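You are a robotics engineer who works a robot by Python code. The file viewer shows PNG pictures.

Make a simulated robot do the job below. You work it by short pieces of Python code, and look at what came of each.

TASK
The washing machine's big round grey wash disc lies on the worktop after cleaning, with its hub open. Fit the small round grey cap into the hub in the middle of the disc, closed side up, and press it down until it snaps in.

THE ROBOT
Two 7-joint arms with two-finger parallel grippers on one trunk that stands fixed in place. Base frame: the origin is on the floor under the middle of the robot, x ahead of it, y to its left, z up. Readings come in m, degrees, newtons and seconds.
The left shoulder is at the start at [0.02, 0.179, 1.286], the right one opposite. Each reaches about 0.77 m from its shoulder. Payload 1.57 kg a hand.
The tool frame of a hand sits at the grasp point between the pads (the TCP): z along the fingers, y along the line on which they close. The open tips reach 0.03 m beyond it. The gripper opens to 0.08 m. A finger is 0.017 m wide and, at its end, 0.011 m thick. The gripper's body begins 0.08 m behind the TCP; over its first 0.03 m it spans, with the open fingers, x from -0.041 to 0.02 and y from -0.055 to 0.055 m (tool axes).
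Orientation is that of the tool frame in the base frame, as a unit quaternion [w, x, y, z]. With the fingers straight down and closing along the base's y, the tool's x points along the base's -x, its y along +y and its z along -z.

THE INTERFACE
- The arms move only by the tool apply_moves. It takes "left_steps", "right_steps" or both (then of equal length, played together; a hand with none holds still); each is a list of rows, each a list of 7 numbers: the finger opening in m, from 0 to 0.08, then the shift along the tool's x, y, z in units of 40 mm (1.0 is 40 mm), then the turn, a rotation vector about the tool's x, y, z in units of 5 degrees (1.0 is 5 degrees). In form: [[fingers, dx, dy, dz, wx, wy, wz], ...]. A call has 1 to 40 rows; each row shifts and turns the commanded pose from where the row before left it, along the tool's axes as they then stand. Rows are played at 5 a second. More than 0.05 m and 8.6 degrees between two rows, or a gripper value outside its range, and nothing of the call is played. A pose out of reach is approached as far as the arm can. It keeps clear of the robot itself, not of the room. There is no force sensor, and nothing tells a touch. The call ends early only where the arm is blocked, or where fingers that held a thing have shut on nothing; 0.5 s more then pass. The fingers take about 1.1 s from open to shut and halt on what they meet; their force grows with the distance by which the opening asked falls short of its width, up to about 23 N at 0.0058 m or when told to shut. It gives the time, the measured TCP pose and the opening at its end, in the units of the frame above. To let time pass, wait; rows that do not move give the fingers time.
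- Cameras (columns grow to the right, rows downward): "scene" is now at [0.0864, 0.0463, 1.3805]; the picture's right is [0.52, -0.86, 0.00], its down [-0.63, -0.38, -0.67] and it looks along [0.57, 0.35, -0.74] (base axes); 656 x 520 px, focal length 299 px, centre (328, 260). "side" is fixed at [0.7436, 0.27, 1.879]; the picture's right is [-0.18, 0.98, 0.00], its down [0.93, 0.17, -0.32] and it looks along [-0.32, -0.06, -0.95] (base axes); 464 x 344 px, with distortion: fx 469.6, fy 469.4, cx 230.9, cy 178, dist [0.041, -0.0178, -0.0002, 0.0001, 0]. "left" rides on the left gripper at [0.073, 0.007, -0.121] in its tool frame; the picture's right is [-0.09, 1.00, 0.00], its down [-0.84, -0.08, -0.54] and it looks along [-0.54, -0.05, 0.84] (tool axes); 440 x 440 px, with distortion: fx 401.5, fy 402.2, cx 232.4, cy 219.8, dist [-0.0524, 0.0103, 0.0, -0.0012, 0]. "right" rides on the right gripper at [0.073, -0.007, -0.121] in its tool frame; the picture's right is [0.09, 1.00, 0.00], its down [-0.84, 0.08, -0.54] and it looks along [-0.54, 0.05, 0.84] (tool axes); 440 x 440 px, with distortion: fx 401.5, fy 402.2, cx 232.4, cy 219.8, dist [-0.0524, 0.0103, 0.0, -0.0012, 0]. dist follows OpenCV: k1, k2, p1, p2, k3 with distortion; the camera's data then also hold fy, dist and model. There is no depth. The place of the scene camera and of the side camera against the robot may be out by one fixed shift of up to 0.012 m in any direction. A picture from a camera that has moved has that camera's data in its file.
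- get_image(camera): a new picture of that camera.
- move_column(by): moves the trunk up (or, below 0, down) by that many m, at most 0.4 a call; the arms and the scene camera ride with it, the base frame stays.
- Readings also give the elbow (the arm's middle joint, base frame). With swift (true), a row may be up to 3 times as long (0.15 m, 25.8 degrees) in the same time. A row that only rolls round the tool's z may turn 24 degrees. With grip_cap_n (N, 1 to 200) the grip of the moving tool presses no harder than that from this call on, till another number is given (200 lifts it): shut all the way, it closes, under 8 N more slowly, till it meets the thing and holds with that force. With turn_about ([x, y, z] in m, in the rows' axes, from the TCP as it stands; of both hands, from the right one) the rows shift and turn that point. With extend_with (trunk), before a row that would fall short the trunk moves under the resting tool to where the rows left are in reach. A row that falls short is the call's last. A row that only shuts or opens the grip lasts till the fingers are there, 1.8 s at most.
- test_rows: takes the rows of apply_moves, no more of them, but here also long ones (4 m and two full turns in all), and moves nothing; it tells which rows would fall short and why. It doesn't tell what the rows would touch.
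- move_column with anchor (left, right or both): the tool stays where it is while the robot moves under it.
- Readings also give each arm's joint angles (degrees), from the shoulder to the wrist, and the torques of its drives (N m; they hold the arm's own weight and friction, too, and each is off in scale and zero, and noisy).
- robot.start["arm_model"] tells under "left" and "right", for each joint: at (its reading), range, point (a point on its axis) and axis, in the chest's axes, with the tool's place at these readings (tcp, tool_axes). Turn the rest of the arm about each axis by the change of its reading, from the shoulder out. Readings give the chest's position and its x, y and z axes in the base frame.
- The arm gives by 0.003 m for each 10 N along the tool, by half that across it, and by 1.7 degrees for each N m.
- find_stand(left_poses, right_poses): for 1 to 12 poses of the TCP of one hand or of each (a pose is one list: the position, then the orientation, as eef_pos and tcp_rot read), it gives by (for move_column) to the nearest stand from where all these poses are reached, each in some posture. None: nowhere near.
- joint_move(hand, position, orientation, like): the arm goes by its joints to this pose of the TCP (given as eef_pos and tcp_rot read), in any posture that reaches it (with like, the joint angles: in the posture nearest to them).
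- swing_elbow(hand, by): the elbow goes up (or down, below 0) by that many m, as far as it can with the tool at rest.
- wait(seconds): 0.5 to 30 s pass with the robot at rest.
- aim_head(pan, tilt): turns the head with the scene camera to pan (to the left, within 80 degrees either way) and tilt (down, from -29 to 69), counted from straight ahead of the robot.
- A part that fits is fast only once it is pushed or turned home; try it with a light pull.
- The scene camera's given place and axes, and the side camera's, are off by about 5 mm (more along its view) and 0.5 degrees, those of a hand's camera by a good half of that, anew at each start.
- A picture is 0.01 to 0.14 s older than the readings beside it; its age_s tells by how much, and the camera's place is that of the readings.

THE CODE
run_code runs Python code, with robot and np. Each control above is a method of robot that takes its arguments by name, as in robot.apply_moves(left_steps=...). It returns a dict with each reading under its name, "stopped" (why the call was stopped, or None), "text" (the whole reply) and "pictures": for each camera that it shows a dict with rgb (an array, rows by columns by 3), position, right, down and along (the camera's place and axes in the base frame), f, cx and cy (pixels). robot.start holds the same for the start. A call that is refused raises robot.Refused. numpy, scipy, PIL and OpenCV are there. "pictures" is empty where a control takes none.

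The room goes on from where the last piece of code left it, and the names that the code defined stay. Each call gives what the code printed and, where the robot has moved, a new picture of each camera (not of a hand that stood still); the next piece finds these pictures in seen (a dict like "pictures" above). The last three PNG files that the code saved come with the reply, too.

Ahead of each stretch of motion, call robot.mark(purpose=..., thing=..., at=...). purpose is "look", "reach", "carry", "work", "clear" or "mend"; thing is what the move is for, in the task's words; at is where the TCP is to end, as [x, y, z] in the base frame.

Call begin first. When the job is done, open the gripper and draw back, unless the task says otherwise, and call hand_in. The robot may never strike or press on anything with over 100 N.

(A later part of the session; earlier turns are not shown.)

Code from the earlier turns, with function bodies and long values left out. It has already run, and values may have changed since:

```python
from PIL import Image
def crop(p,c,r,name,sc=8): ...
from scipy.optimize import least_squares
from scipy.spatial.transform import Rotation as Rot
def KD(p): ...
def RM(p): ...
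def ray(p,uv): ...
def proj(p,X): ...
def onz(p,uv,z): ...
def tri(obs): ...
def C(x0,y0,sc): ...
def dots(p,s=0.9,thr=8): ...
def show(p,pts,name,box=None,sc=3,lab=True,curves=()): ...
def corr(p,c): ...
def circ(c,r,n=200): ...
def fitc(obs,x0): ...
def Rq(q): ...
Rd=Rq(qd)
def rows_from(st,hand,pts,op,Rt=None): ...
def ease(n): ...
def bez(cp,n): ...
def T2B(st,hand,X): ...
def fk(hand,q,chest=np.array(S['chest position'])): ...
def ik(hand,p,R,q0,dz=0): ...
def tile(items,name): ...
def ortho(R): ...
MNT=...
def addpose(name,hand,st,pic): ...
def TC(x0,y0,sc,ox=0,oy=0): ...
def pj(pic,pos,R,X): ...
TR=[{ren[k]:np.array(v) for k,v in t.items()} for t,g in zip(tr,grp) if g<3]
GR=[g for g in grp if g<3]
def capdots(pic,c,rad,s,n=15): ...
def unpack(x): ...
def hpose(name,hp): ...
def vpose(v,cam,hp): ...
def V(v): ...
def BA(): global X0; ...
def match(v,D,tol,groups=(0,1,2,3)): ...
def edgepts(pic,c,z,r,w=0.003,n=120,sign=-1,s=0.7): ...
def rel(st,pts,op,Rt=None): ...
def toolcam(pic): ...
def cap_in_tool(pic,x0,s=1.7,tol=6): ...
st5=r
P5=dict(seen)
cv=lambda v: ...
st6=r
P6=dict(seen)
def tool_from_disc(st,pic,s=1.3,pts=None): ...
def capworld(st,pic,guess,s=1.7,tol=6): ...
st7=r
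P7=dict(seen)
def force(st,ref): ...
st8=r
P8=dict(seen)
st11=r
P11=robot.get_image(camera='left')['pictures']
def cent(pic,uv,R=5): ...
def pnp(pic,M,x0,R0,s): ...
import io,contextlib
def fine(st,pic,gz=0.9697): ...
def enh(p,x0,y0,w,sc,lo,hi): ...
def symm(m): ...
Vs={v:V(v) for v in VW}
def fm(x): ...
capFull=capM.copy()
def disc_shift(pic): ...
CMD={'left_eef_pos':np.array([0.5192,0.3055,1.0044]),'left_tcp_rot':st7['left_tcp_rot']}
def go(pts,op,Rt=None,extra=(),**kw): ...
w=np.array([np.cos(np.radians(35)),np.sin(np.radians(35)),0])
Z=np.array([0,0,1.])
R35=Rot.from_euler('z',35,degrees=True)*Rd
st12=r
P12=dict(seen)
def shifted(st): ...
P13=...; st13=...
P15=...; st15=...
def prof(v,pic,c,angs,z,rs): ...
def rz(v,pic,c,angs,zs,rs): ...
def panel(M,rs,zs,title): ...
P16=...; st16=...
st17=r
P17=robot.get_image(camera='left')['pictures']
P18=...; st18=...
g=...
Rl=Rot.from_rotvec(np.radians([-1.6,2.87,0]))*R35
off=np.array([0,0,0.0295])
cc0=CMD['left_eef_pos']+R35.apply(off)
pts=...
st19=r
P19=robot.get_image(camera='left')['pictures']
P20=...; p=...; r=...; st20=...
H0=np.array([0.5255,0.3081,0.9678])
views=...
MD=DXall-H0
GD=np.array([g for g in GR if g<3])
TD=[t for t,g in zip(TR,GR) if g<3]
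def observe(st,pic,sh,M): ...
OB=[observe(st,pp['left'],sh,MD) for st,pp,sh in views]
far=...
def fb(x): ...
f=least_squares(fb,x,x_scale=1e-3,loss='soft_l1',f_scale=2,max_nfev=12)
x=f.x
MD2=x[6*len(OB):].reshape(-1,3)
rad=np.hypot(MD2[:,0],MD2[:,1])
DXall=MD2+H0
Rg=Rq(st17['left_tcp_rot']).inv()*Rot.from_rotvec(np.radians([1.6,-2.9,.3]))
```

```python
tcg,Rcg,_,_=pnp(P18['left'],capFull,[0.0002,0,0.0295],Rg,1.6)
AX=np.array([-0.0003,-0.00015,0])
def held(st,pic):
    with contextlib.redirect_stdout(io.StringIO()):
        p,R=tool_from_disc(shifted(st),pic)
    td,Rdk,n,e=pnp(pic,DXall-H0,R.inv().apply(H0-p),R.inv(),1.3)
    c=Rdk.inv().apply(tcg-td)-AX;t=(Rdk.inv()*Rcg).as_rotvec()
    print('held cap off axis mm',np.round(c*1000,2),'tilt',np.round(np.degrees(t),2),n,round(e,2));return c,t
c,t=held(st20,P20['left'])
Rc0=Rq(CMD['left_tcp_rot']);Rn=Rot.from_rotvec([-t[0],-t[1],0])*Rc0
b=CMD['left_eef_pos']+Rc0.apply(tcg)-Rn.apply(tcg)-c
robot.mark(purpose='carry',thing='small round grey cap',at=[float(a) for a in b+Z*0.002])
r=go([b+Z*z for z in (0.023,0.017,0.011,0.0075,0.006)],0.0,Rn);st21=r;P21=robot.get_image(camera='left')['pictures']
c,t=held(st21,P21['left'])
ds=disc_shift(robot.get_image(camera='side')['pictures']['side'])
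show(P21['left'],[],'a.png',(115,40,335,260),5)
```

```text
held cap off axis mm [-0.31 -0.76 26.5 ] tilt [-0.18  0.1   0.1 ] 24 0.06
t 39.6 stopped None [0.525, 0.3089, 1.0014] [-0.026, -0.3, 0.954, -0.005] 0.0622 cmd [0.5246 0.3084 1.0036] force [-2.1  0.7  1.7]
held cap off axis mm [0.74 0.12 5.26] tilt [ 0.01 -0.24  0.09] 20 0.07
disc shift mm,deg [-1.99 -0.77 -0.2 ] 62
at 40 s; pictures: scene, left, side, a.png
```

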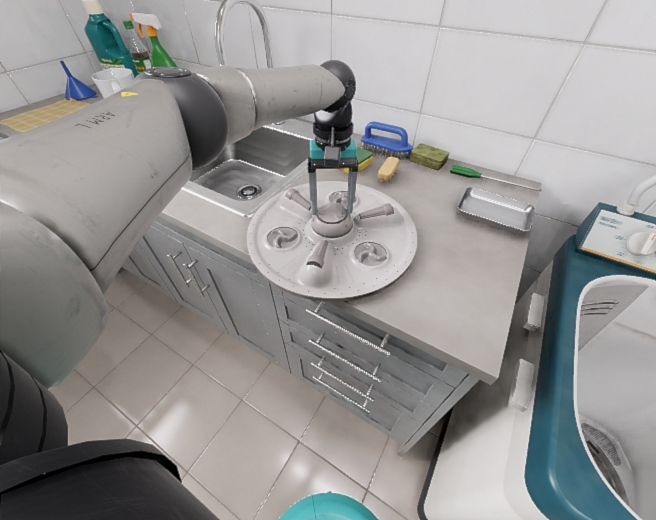

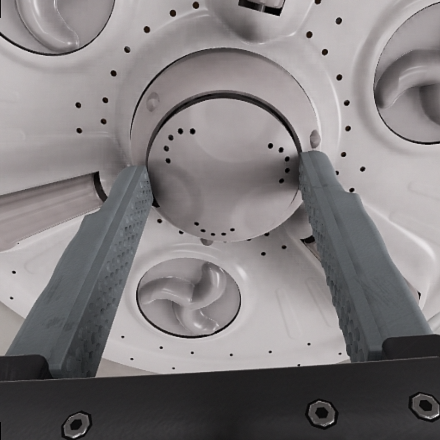

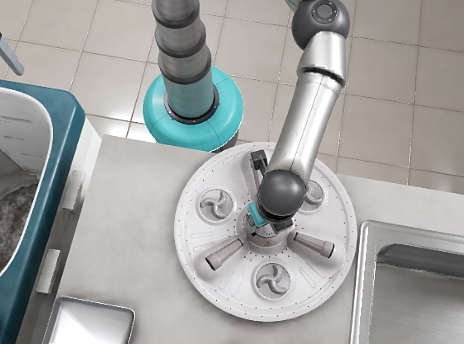

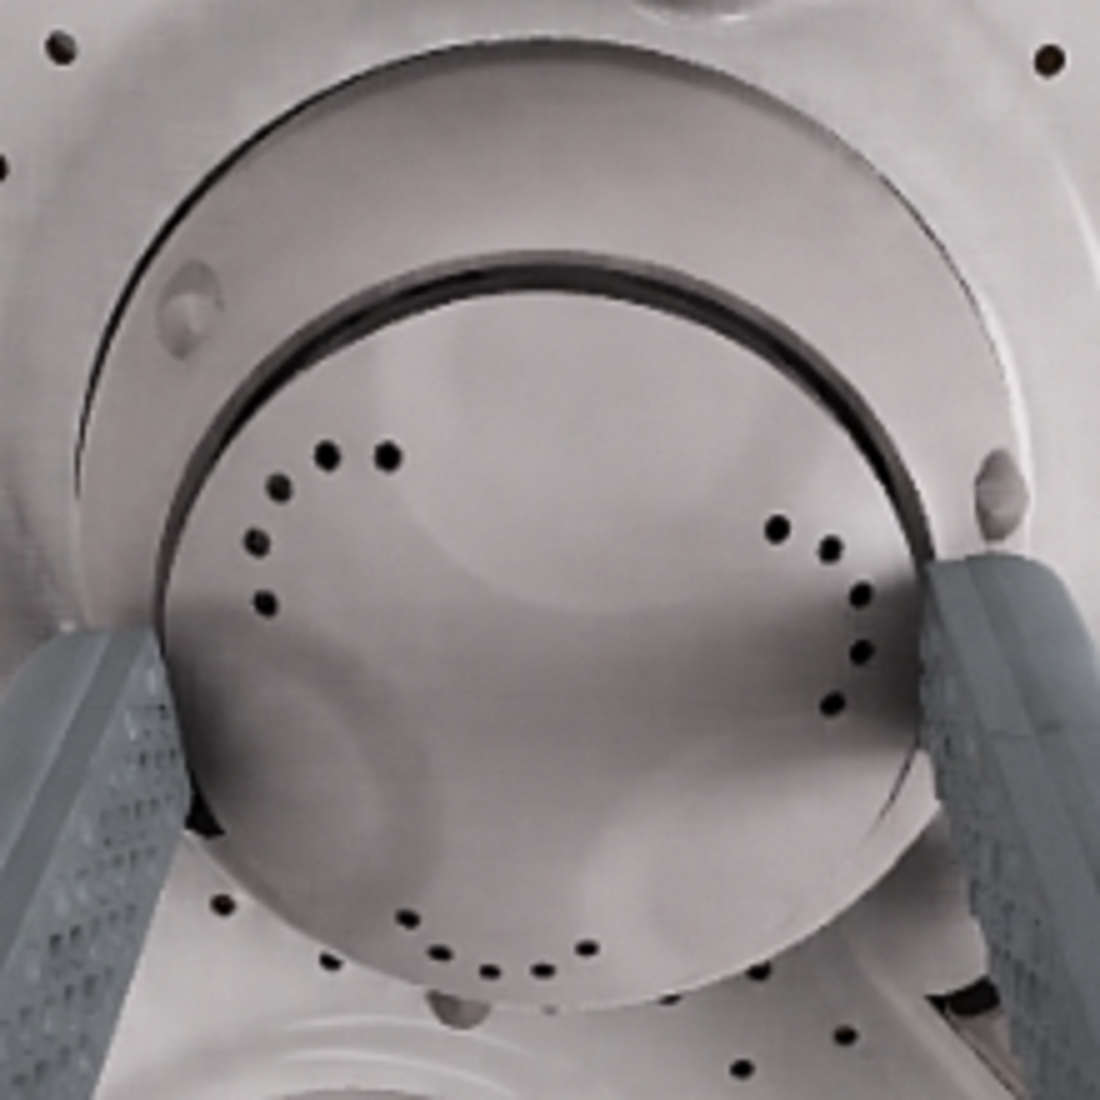

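```python
c1=CMD['left_eef_pos']+[-0.0009,-0.00015,-0.0008]
r=go([c1],0.0);st22=r;P22=robot.get_image(camera='left')['pictures']
c,t=held(st22,P22['left'])
if np.hypot(c[0],c[1])<0.0004:
    c1=CMD['left_eef_pos']-[c[0],c[1],0];dz=c[2]-0.0020
    r=go([c1-Z*dz*0.5,c1-Z*dz],0.0);st23=r;P23=robot.get_image(camera='left')['pictures']
    c,t=held(st23,P23['left']);fine(shifted(st23),P23['left'],H0[2]+c[2])
    show(P23['left'],[],'a.png',(115,40,335,260),5)
```

```text
t 40.0 stopped None [0.5256, 0.3089, 1.0008] [-0.026, -0.3, 0.954, -0.005] 0.0622 cmd [0.5237 0.3082 1.0028] force [-0.7 -0.4  0.8]
held cap off axis mm [0.34 0.52 4.21] tilt [ 0.03 -0.25  0.13] 21 0.16
at 40 s; pictures: scene, side
```

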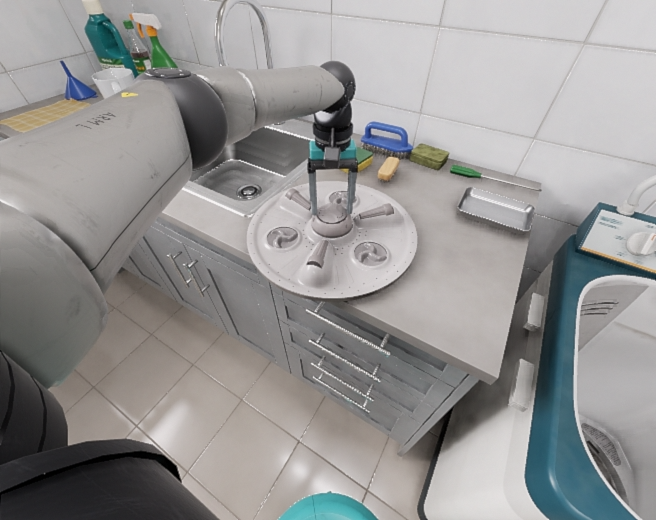

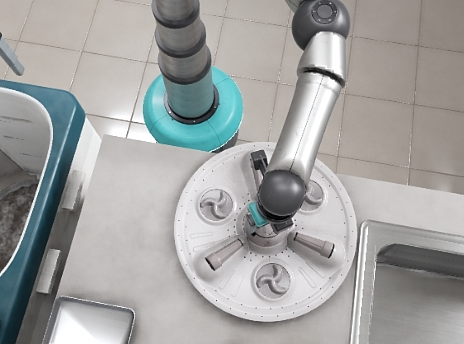

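```python
P22=robot.get_image(camera='left')['pictures']
c,t=held(st22,P22['left'])
c1=CMD['left_eef_pos']-[c[0]*1.2,c[1]*1.2,0];dz=c[2]-0.0020
r=go([c1,c1-Z*dz*0.5,c1-Z*dz],0.0);st23=r;P23=robot.get_image(camera='left')['pictures']
c,t=held(st23,P23['left']);fine(shifted(st23),P23['left'],H0[2]+c[2])
show(P23['left'],[],'a.png',(115,40,335,260),5)
```

```text
held cap off axis mm [0.34 0.52 4.21] tilt [ 0.03 -0.25  0.13] 21 0.16
t 40.9 stopped None [0.5245, 0.3073, 1.0012] [-0.026, -0.3, 0.954, -0.005] 0.0622 cmd [0.5233 0.3076 1.0005] force [-1.  -0.2  0.3]
held cap off axis mm [-0.33 -0.1   3.1 ] tilt [ 0.07 -0.23  0.15] 22 0.16
cap rel hub mm [-0.63 -0.25  3.09] tilt [ 0.09 -0.23  0.16] | tcp rel hub [ 0.96  0.73 32.55] 22 0.16 12 0.07
at 41 s; pictures: scene, side, a.png
```

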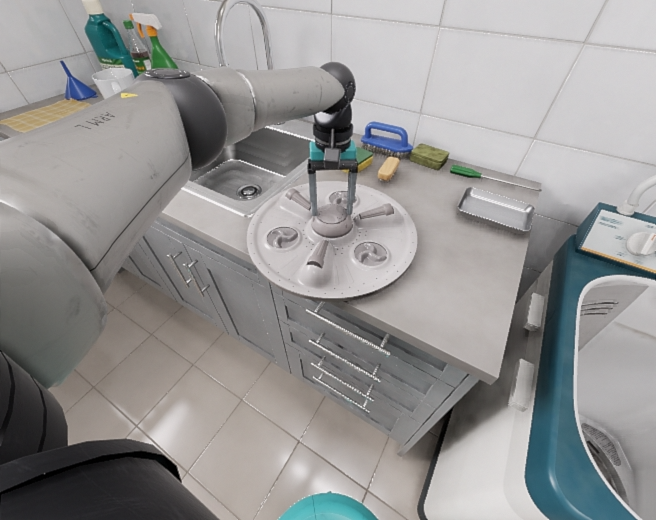

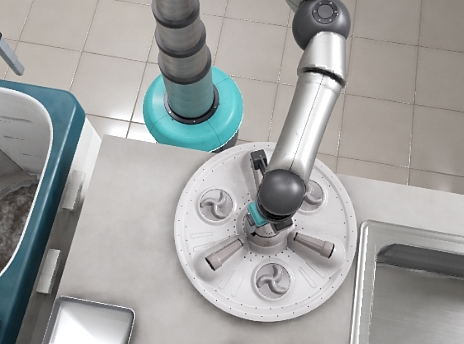

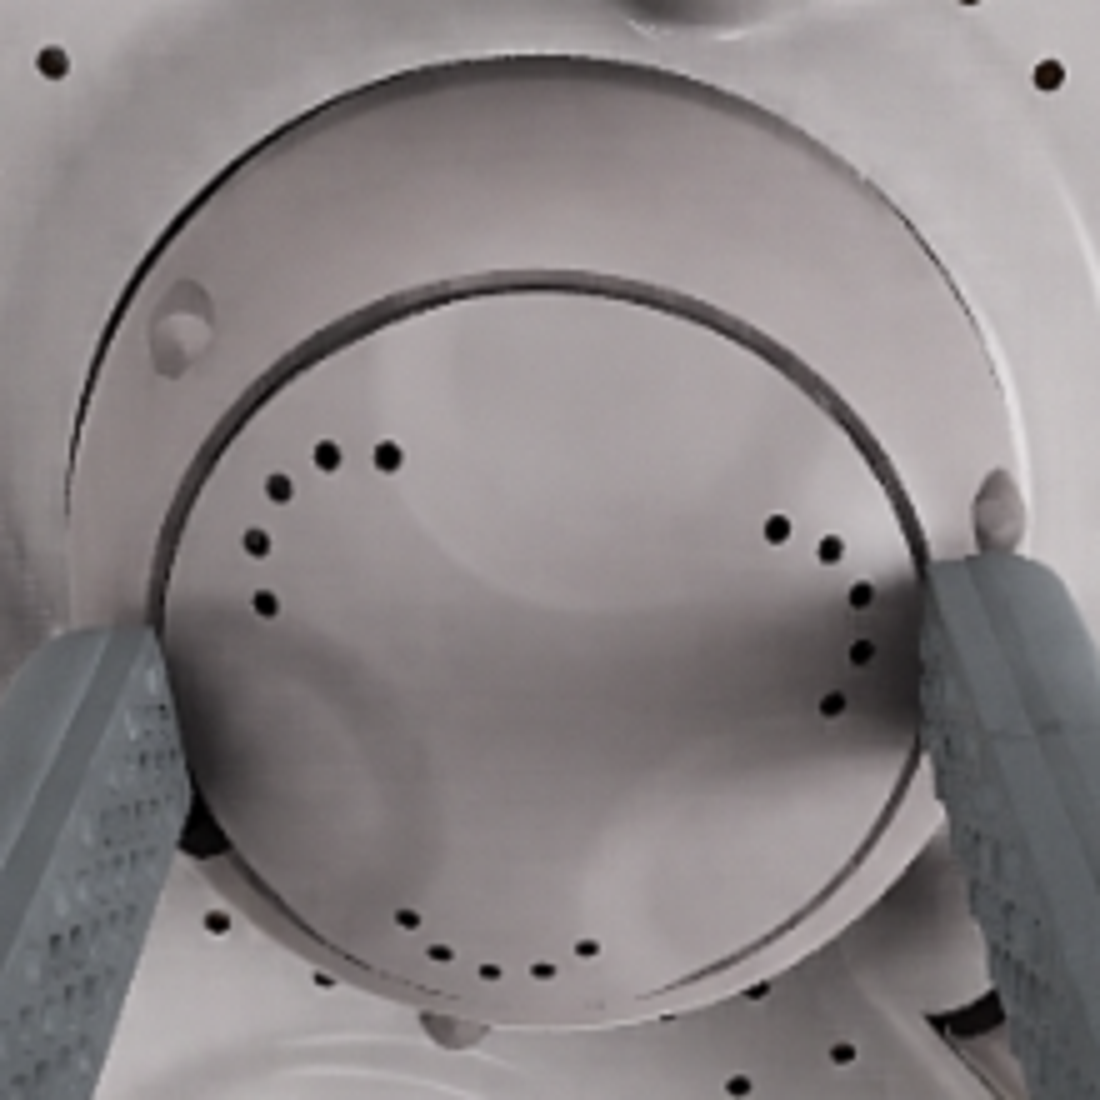

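```python
c1=CMD['left_eef_pos'].copy()
r=go([c1-Z*0.0015,c1-Z*0.003],0.0);st24=r;P24=robot.get_image(camera='left')['pictures'];print(r['left_joint torques'])
c,t=held(st24,P24['left']);fine(shifted(st24),P24['left'],H0[2]+c[2])
show(P24['left'],[],'a.png',(115,40,335,260),5)
```

```text
t 41.5 stopped None [0.525, 0.3092, 0.9986] [-0.024, -0.301, 0.953, -0.006] 0.0622 cmd [0.5233 0.3076 0.9975] force [ 1.2 -0.6 -6. ]
[11.03, -0.39, 2.45, -0.17, -0.19, 0.31, 0.0]
held cap off axis mm [-0.2  -0.26  2.13] tilt [-0.03 -0.33  0.13] 17 0.06
cap rel hub mm [-0.5  -0.41  2.14] tilt [-0.05 -0.33  0.13] | tcp rel hub [ 1.04  0.63 31.58] 17 0.06 13 0.06
at 42 s; pictures: scene, side, a.png
```

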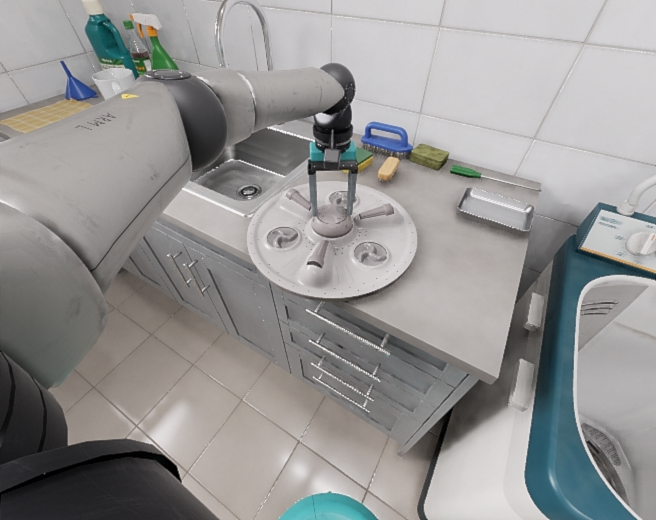

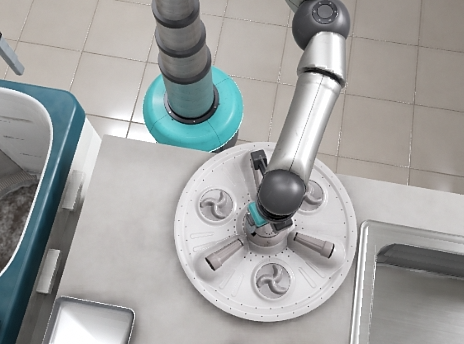

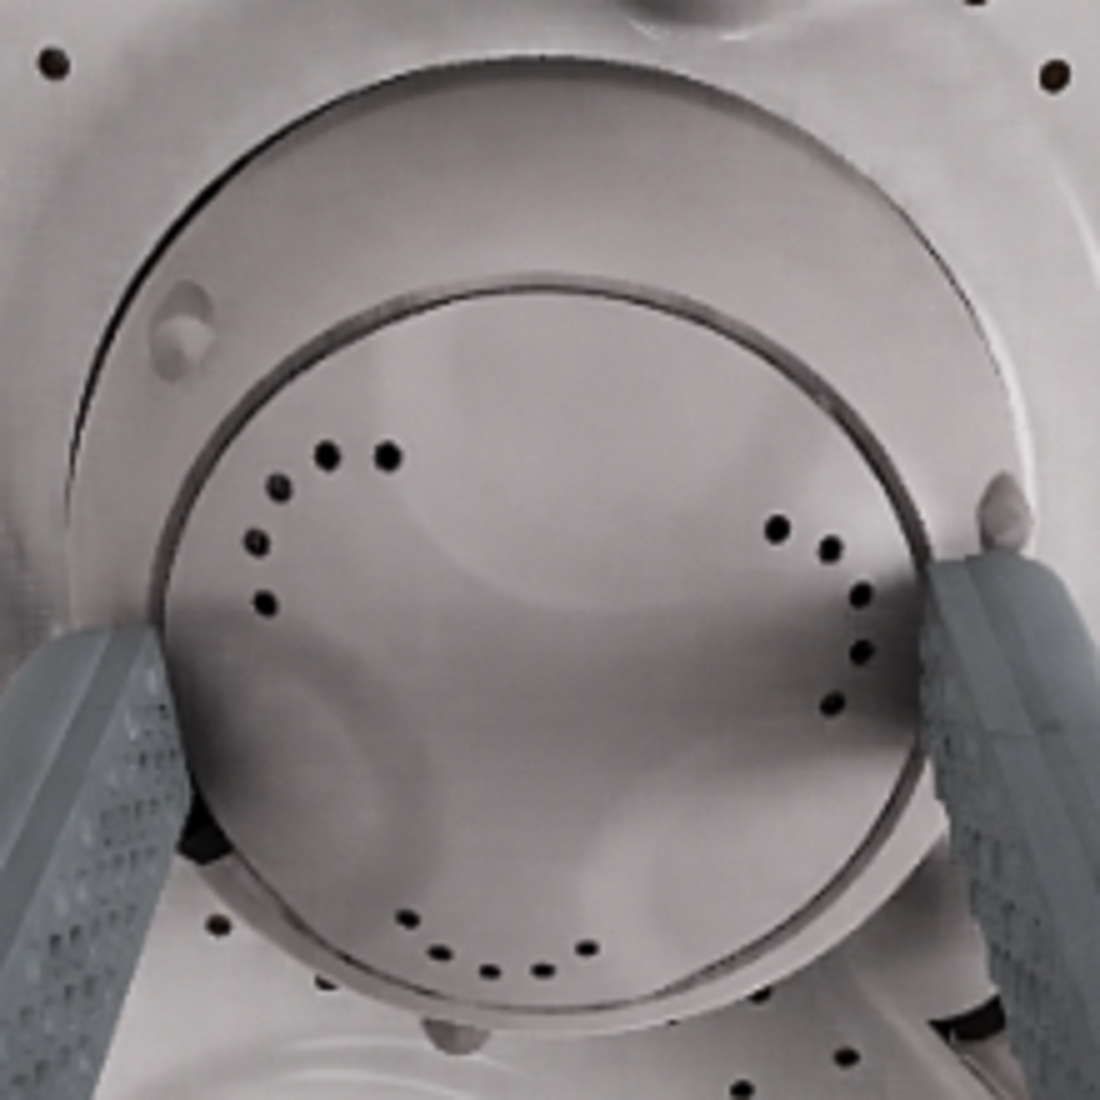

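```python
Hn=np.array([0.5255+ds[0],0.3081+ds[1],0])+AX
c1=CMD['left_eef_pos'].copy()
robot.mark(purpose='reach',thing='top of the small round grey cap',at=[float(a) for a in Hn+Z*1.015])
Rl2=Rq(CMD['left_tcp_rot'])
pts=[c1+Z*0.005,(c1*[1,1,0]+Hn)/2+Z*1.010,Hn+Z*1.015]
rows=[[0.070,0,0,0,0,0,0]]+rows_from(CMD,'left',pts,0.070,R35)+[[0,0,0,0,0,0,0]]
r=robot.apply_moves(left_steps=rows);q=R35.as_quat();CMD.update(left_eef_pos=pts[-1],left_tcp_rot=[q[3],q[0],q[1],q[2]]);print(r['text'])
st25=r;P25=robot.get_image(camera='left')['pictures']
ds=disc_shift(robot.get_image(camera='side')['pictures']['side'])
fine(shifted(st25),P25['left'],0.9685)
show(P25['left'],[],'a.png',(115,25,335,245),5)
```

```text
t: 45.8
left_eef_pos: [0.523, 0.3069, 1.0147]
left_tcp_rot: [0.0, -0.304, 0.953, 0.001]
left_opening: 0.0002
left_joint angles: [83.8, 40.5, -91.4, 55.2, 89.0, -82.9, 50.1]
left_joint torques: [13.65, 0.71, 3.85, -0.12, -0.15, -0.06, 0.04]
left_elbow: [0.2583, 0.3476, 1.2588]
right_eef_pos: [0.3693, -0.2203, 1.1611]
right_tcp_rot: [0.0, -0.001, 1.0, -0.001]
right_opening: 0.0801
right_joint angles: [95.6, 59.0, -79.8, 111.5, 98.3, -102.9, 53.6]
right_joint torques: [8.92, -1.46, 5.45, -1.07, 0.11, 0.14, 0.04]
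right_elbow: [0.1909, -0.4179, 1.3076]
left joints allow a turn about the tool's z of: [220.0, -120.0]
trunk travel left (down, up): [-0.339, 0.231]
chest position: [-0.0002, 0.0001, 1.285]
chest axes: [[1.0, 0.0, 0.0], [0.0, 1.0, 0.0], [0.0, 0.0, 1.0]]
head pan, tilt: [31.2, 47.9]
disc shift mm,deg [-1.6  -1.18 -0.18] 60
cap rel hub mm [-0.48 -0.21 -0.08] tilt [ 0.4  -0.23  0.42] | tcp rel hub [-0.42 -0.67 46.71] 26 0.15 10 0.05
at 46 s; pictures: scene, left, side, a.png
```

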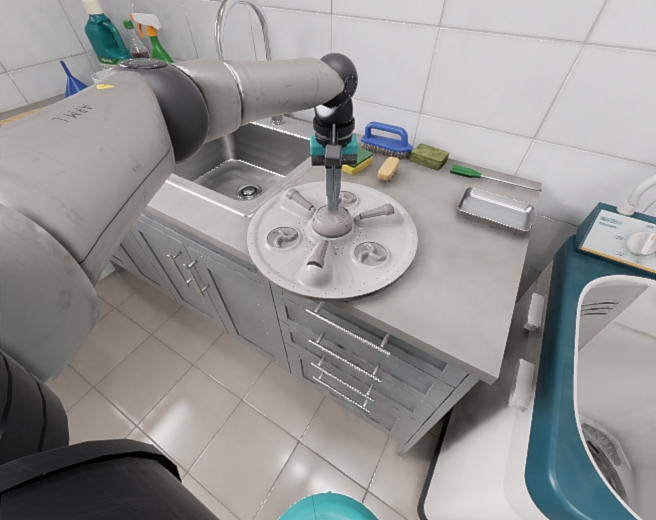

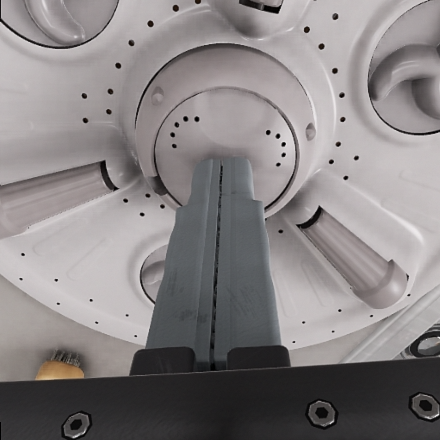

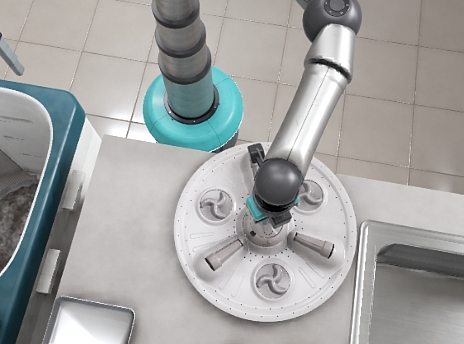

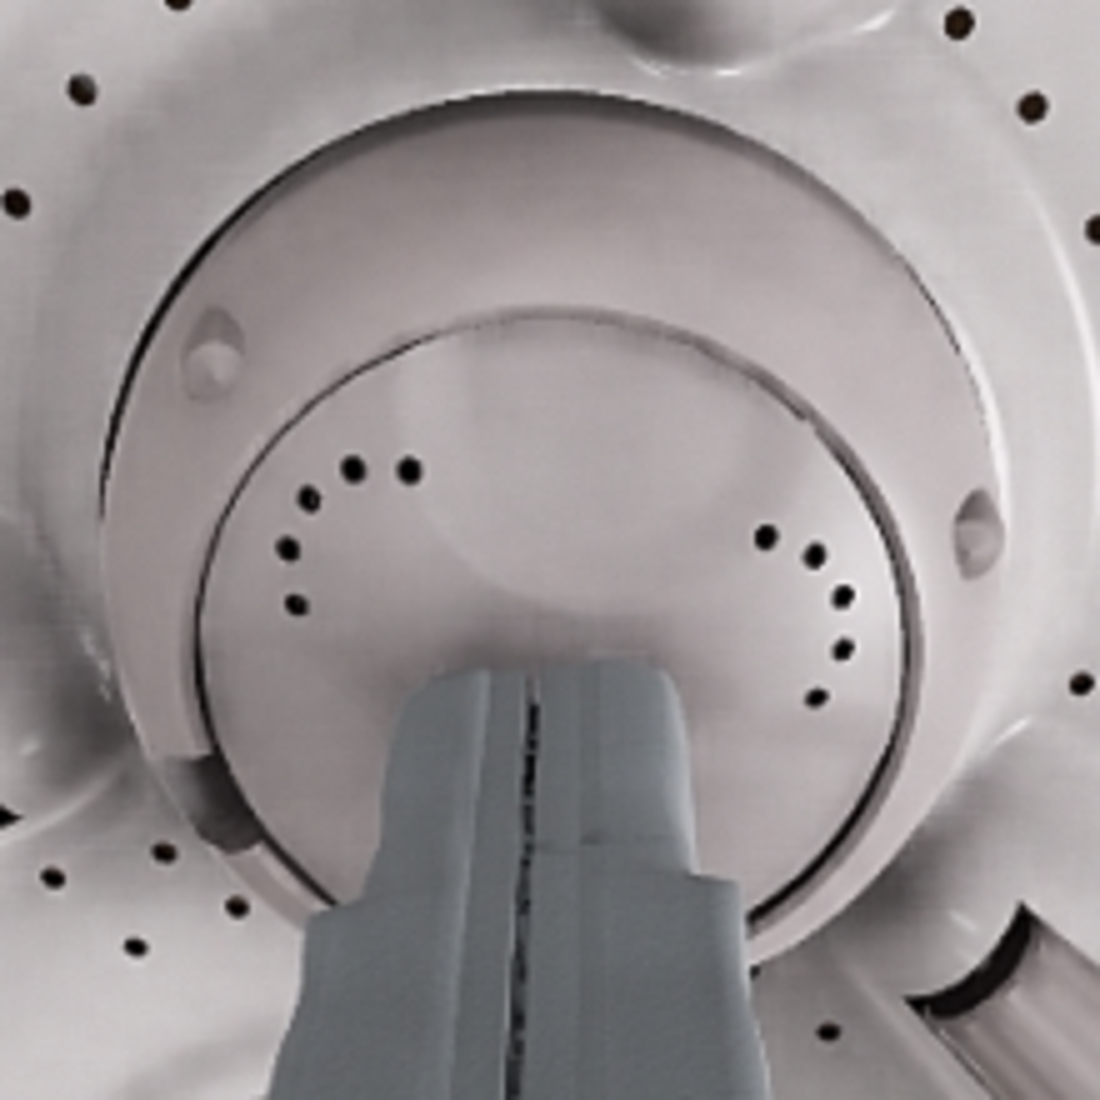

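```python
Hn=np.array([0.5255+ds[0],0.3081+ds[1],0])+AX
c1=CMD['left_eef_pos']+[0,0.0004,0]
robot.mark(purpose='work',thing='small round grey cap',at=[float(a) for a in Hn+Z*1.006])
pts=[c1+[-0.003*max(0,z-0.008)/0.024,0,-z] for z in (0.004,0.007,0.010,0.014,0.019,0.024,0.029,0.032,0.032,0.032)]
r=go(pts,0.0);st26=r;P26=robot.get_image(camera='left')['pictures'];print(r['left_joint torques'],force(r,st25))
fine(shifted(st26),P26['left'],0.9675)
show(P26['left'],[],'a.png',(115,30,335,250),5)
```

```text
t 47.9 stopped None [0.5241, 0.3071, 1.006] [0.006, -0.305, 0.952, 0.0] 0.0002 cmd [0.5202 0.3076 0.983 ] force [  3.   -3.5 -40.7]
[-6.16, -2.49, -4.52, 0.74, 0.5, 0.97, 0.04] [  4.0478  -3.6495 -41.5744]
cap rel hub mm [-0.32 -0.13  0.27] tilt [0.16 0.04 0.38] | tcp rel hub [-0.6   0.29 38.62] 24 0.15 10 0.06
at 48 s; pictures: scene, right, left, side, a.png
```

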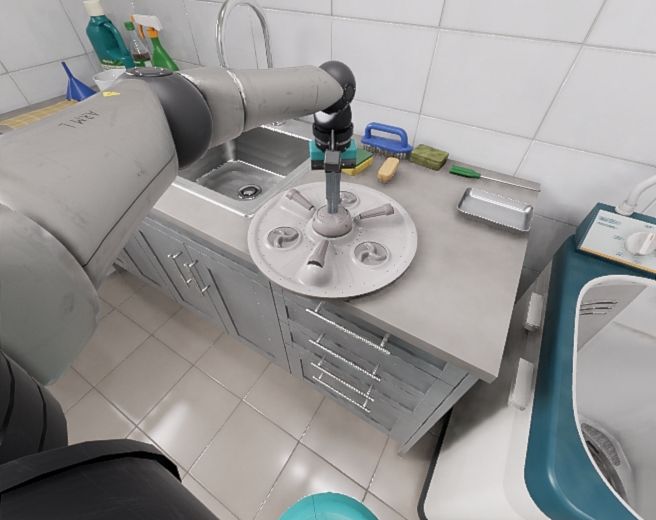

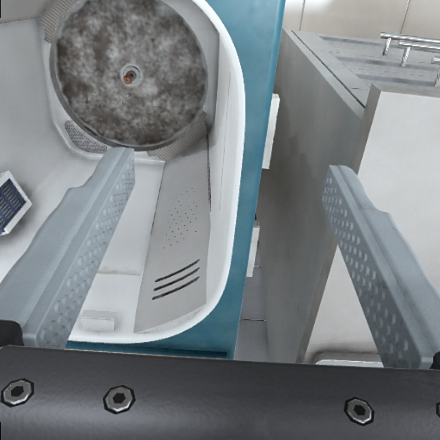

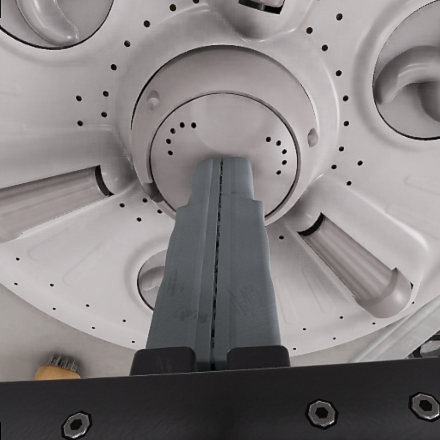

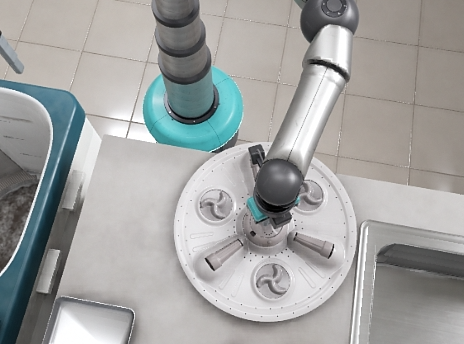

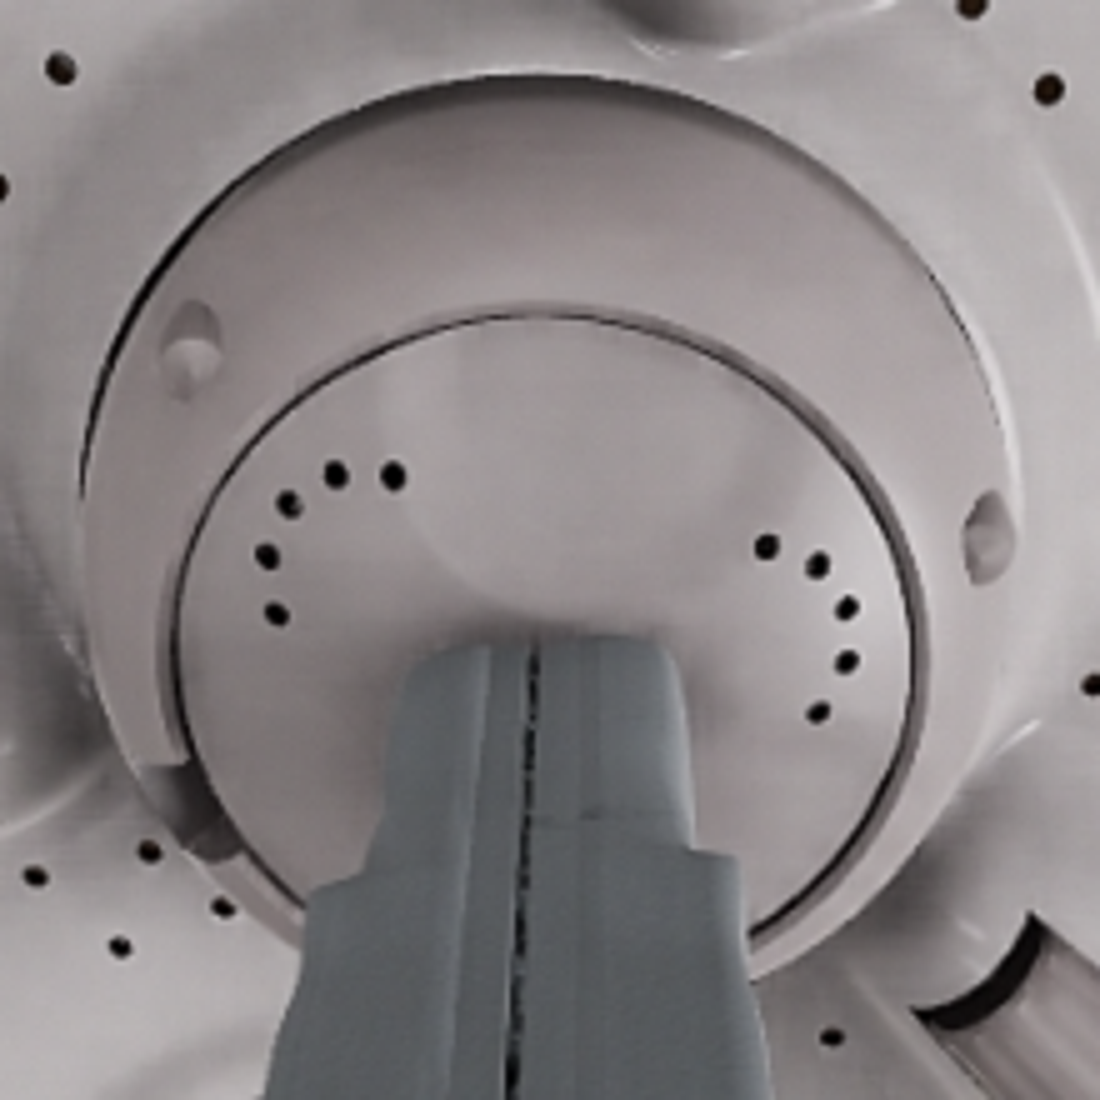

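```python
for k in range(2): fine(shifted(st26),robot.get_image(camera='left')['pictures']['left'],0.968)
robot.mark(purpose='work',thing='small round grey cap (light pull to check the fit)',at=[float(a) for a in Hn+w*0.003+Z*1.006])
pts=[c1+[-0.002,0,-0.024],c1+[-0.0005,0,-0.014],c1+w*0.001+[0,0,-0.0115],c1+w*0.0025+[0,0,-0.0115],c1+w*0.0035+[0,0,-0.011]]
r=go(pts,0.0);st27=r;print(r['left_joint torques'],force(r,st25))
ds=disc_shift(robot.get_image(camera='side')['pictures']['side'])
for k in range(3):
    P27=robot.get_image(camera='left')['pictures'];fine(shifted(st27),P27['left'],0.968)
show(P27['left'],[],'a.png',(115,30,335,250),5)
```

```text
cap rel hub mm [-0.32 -0.13  0.27] tilt [0.15 0.04 0.38] | tcp rel hub [-0.6   0.29 38.62] 24 0.15 10 0.06
cap rel hub mm [-0.32 -0.13  0.27] tilt [0.15 0.04 0.38] | tcp rel hub [-0.6   0.29 38.61] 24 0.15 10 0.06
t 49.0 stopped None [0.5257, 0.3086, 1.007] [-0.001, -0.303, 0.953, 0.001] 0.0002 cmd [0.5261 0.3096 1.004 ] force [ 2.5  1.4 -5.9]
[11.45, 0.61, 2.2, -0.66, -0.56, 0.59, -0.01] [ 3.539   1.2066 -6.7717]
disc shift mm,deg [-0.93 -0.99 -0.19] 61
cap rel hub mm [-0.25 -0.18  0.21] tilt [0.03 0.12 0.3 ] | tcp rel hub [ 0.97  0.63 38.57] 24 0.08 10 0.05
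cap rel hub mm [-0.25 -0.17  0.21] tilt [0.04 0.12 0.31] | tcp rel hub [ 0.97  0.63 38.58] 25 0.08 10 0.05
cap rel hub mm [-0.25 -0.17  0.22] tilt [0.03 0.12 0.3 ] | tcp rel hub [ 0.97  0.63 38.58] 25 0.08 10 0.05
at 49 s; pictures: scene, side, a.png
```

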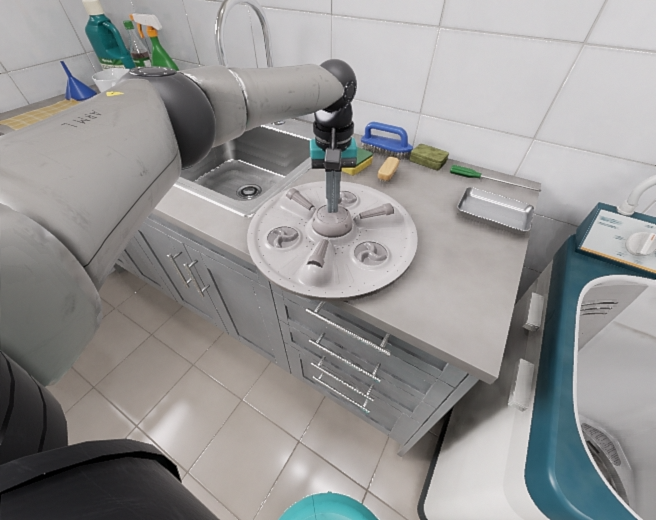

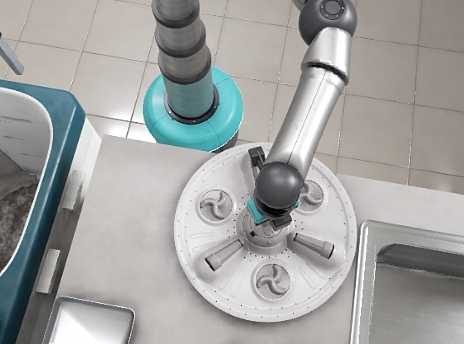

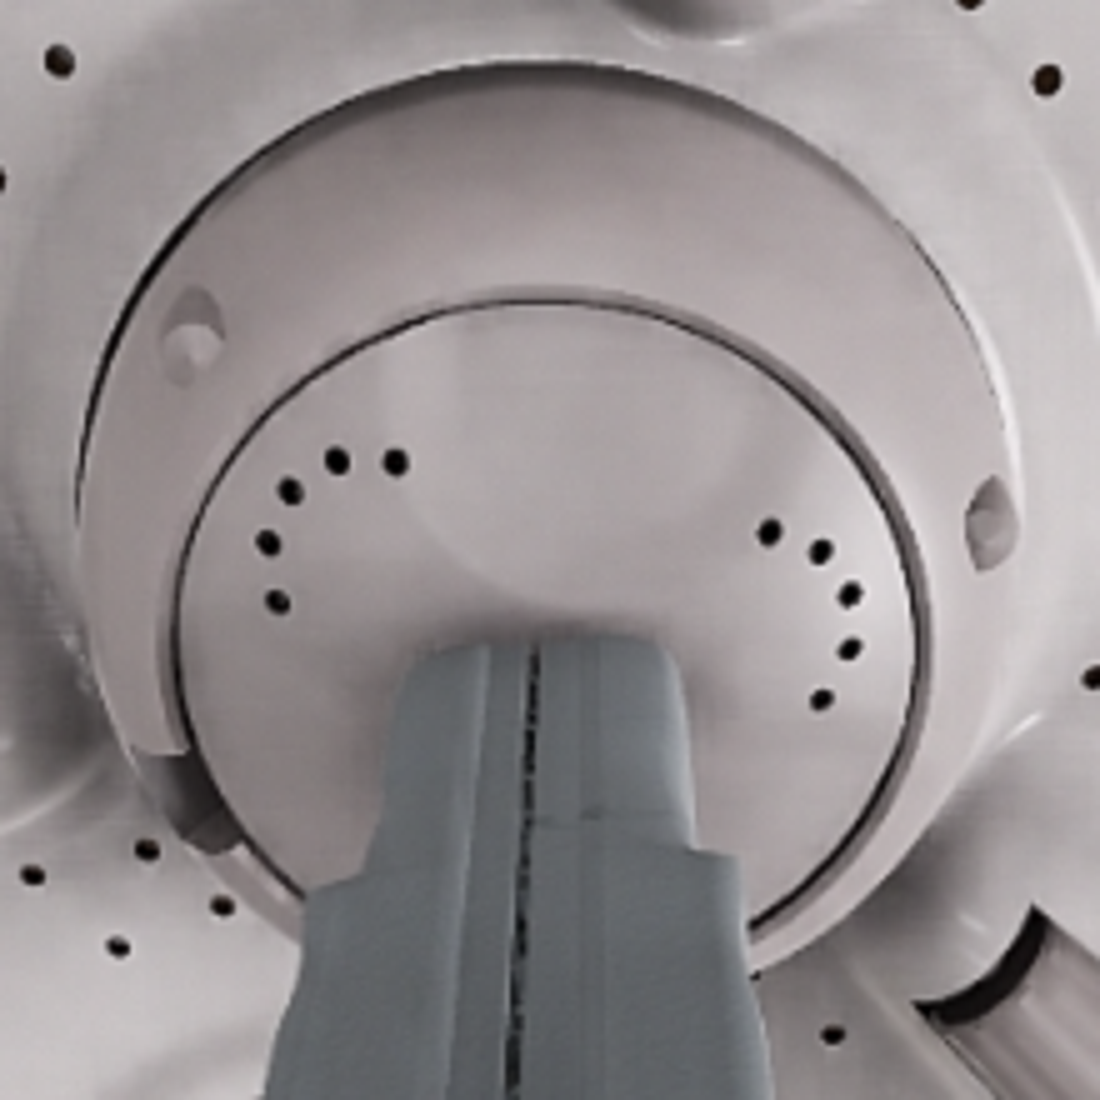

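```python
end=[0.47,0.30,1.12]
robot.mark(purpose='clear',thing='small round grey cap',at=end)
c=CMD['left_eef_pos']
pts=bez([c,[0.522,0.307,1.08],end],8)
r=go(pts,[0,0]+[0.08]*6,grip_cap_n=200);st28=r;print(r['text'])
ds=disc_shift(robot.get_image(camera='side')['pictures']['side'])
P28=robot.get_image(camera='left')['pictures']
try: fine(shifted(st28),P28['left'],0.968)
except Exception as e: print('nofit')
Image.fromarray(np.hstack([enh(robot.get_image(camera='side')['pictures']['side'],236,194,60,11,0,255),enh(robot.get_image(camera='scene')['pictures']['scene'],303,188,60,11,0,255)])).save('a.png')
```

```text
t 51.0 stopped None [0.4706, 0.2998, 1.1171] [0.002, -0.302, 0.953, 0.001] 0.0798 cmd [0.47 0.3  1.12] force [-0.4 -1.8 -1.1]
t: 51.0
left_eef_pos: [0.4706, 0.2998, 1.1171]
left_tcp_rot: [0.002, -0.302, 0.953, 0.001]
left_opening: 0.0798
left_joint angles: [94.3, 52.8, -88.1, 79.3, 91.2, -95.5, 61.8]
left_joint torques: [12.12, -0.22, 4.96, 0.17, -0.12, -0.1, 0.0]
left_elbow: [0.2174, 0.3935, 1.2988]
right_eef_pos: [0.3695, -0.2211, 1.1604]
right_tcp_rot: [-0.001, 0.001, 1.0, 0.0]
right_opening: 0.0801
right_joint angles: [95.5, 59.0, -79.8, 111.5, 98.3, -102.8, 53.6]
right_joint torques: [9.36, -1.38, 5.15, -0.92, 0.11, 0.08, 0.03]
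right_elbow: [0.1911, -0.4129, 1.3071]
left joints allow a turn about the tool's z of: [230.0, -110.0]
trunk travel left (down, up): [-0.339, 0.231]
chest position: [0.0002, -0.0005, 1.2861]
chest axes: [[1.0, 0.0, 0.0], [0.0, 1.0, 0.0], [0.0, 0.0, 1.0]]
head pan, tilt: [31.2, 47.9]
disc shift mm,deg [-0.79 -0.91 -0.22] 68
cap rel hub mm [-0.31 -0.14  0.23] tilt [0.66 0.13 0.55] | tcp rel hub [-54.23  -6.97 150.62] 48 0.11 5 0.02
at 51 s; pictures: scene, left, side, a.png
```

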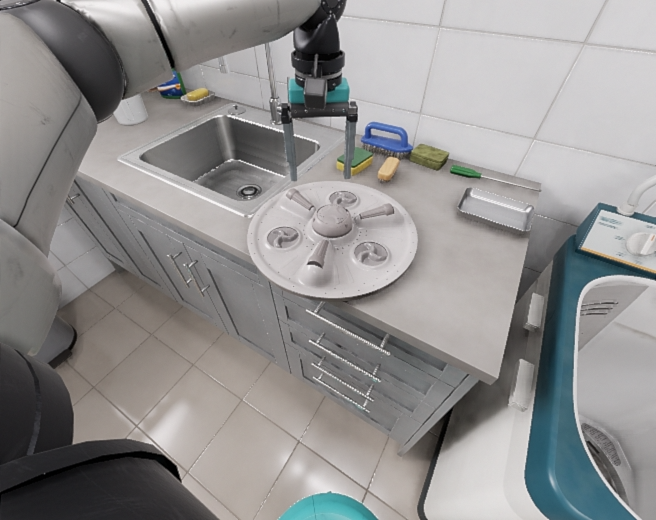

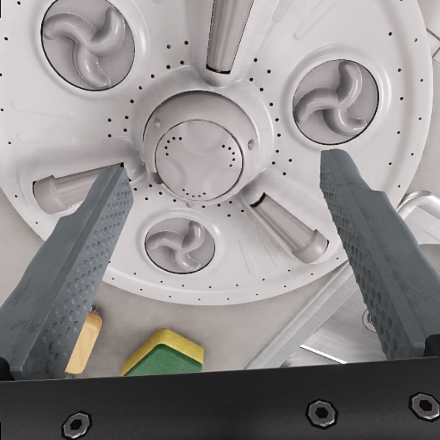

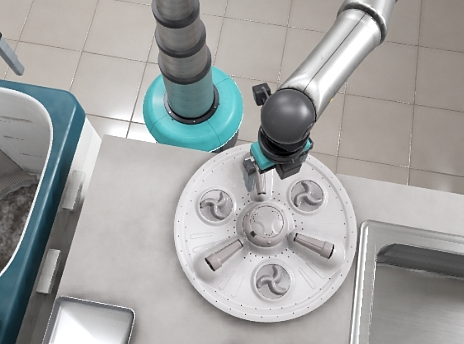

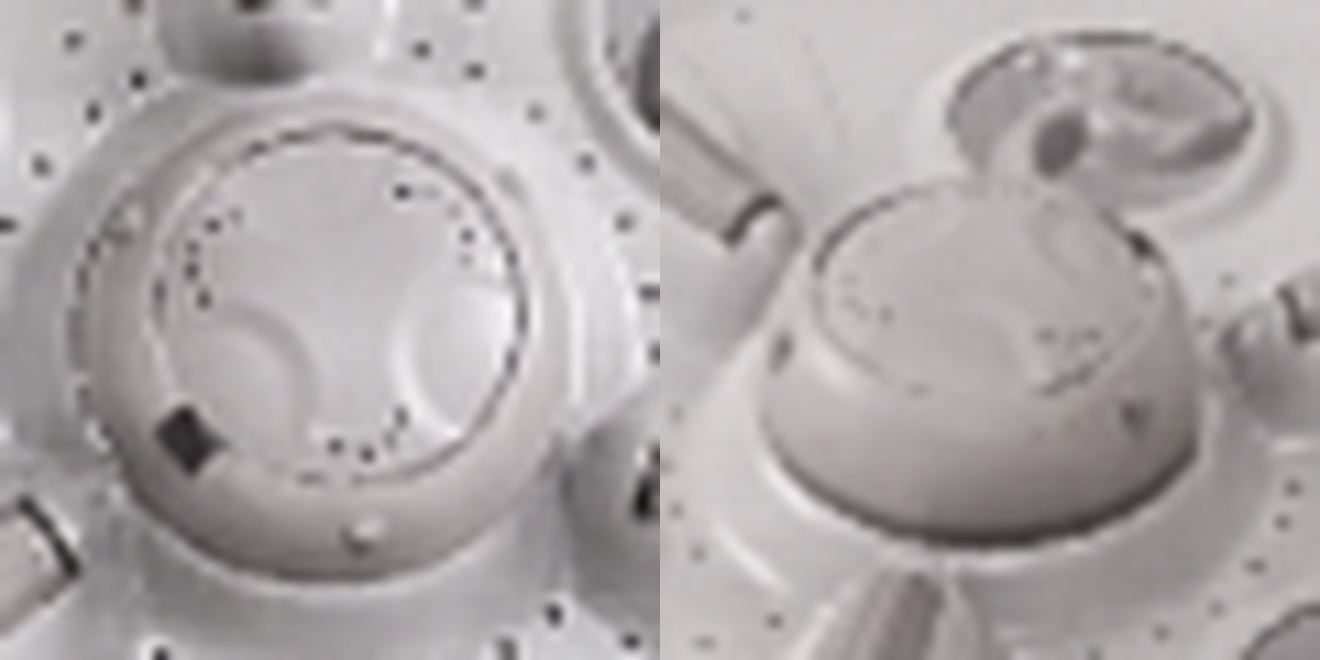

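Request:
hand_in()

```text
Handed in.
```

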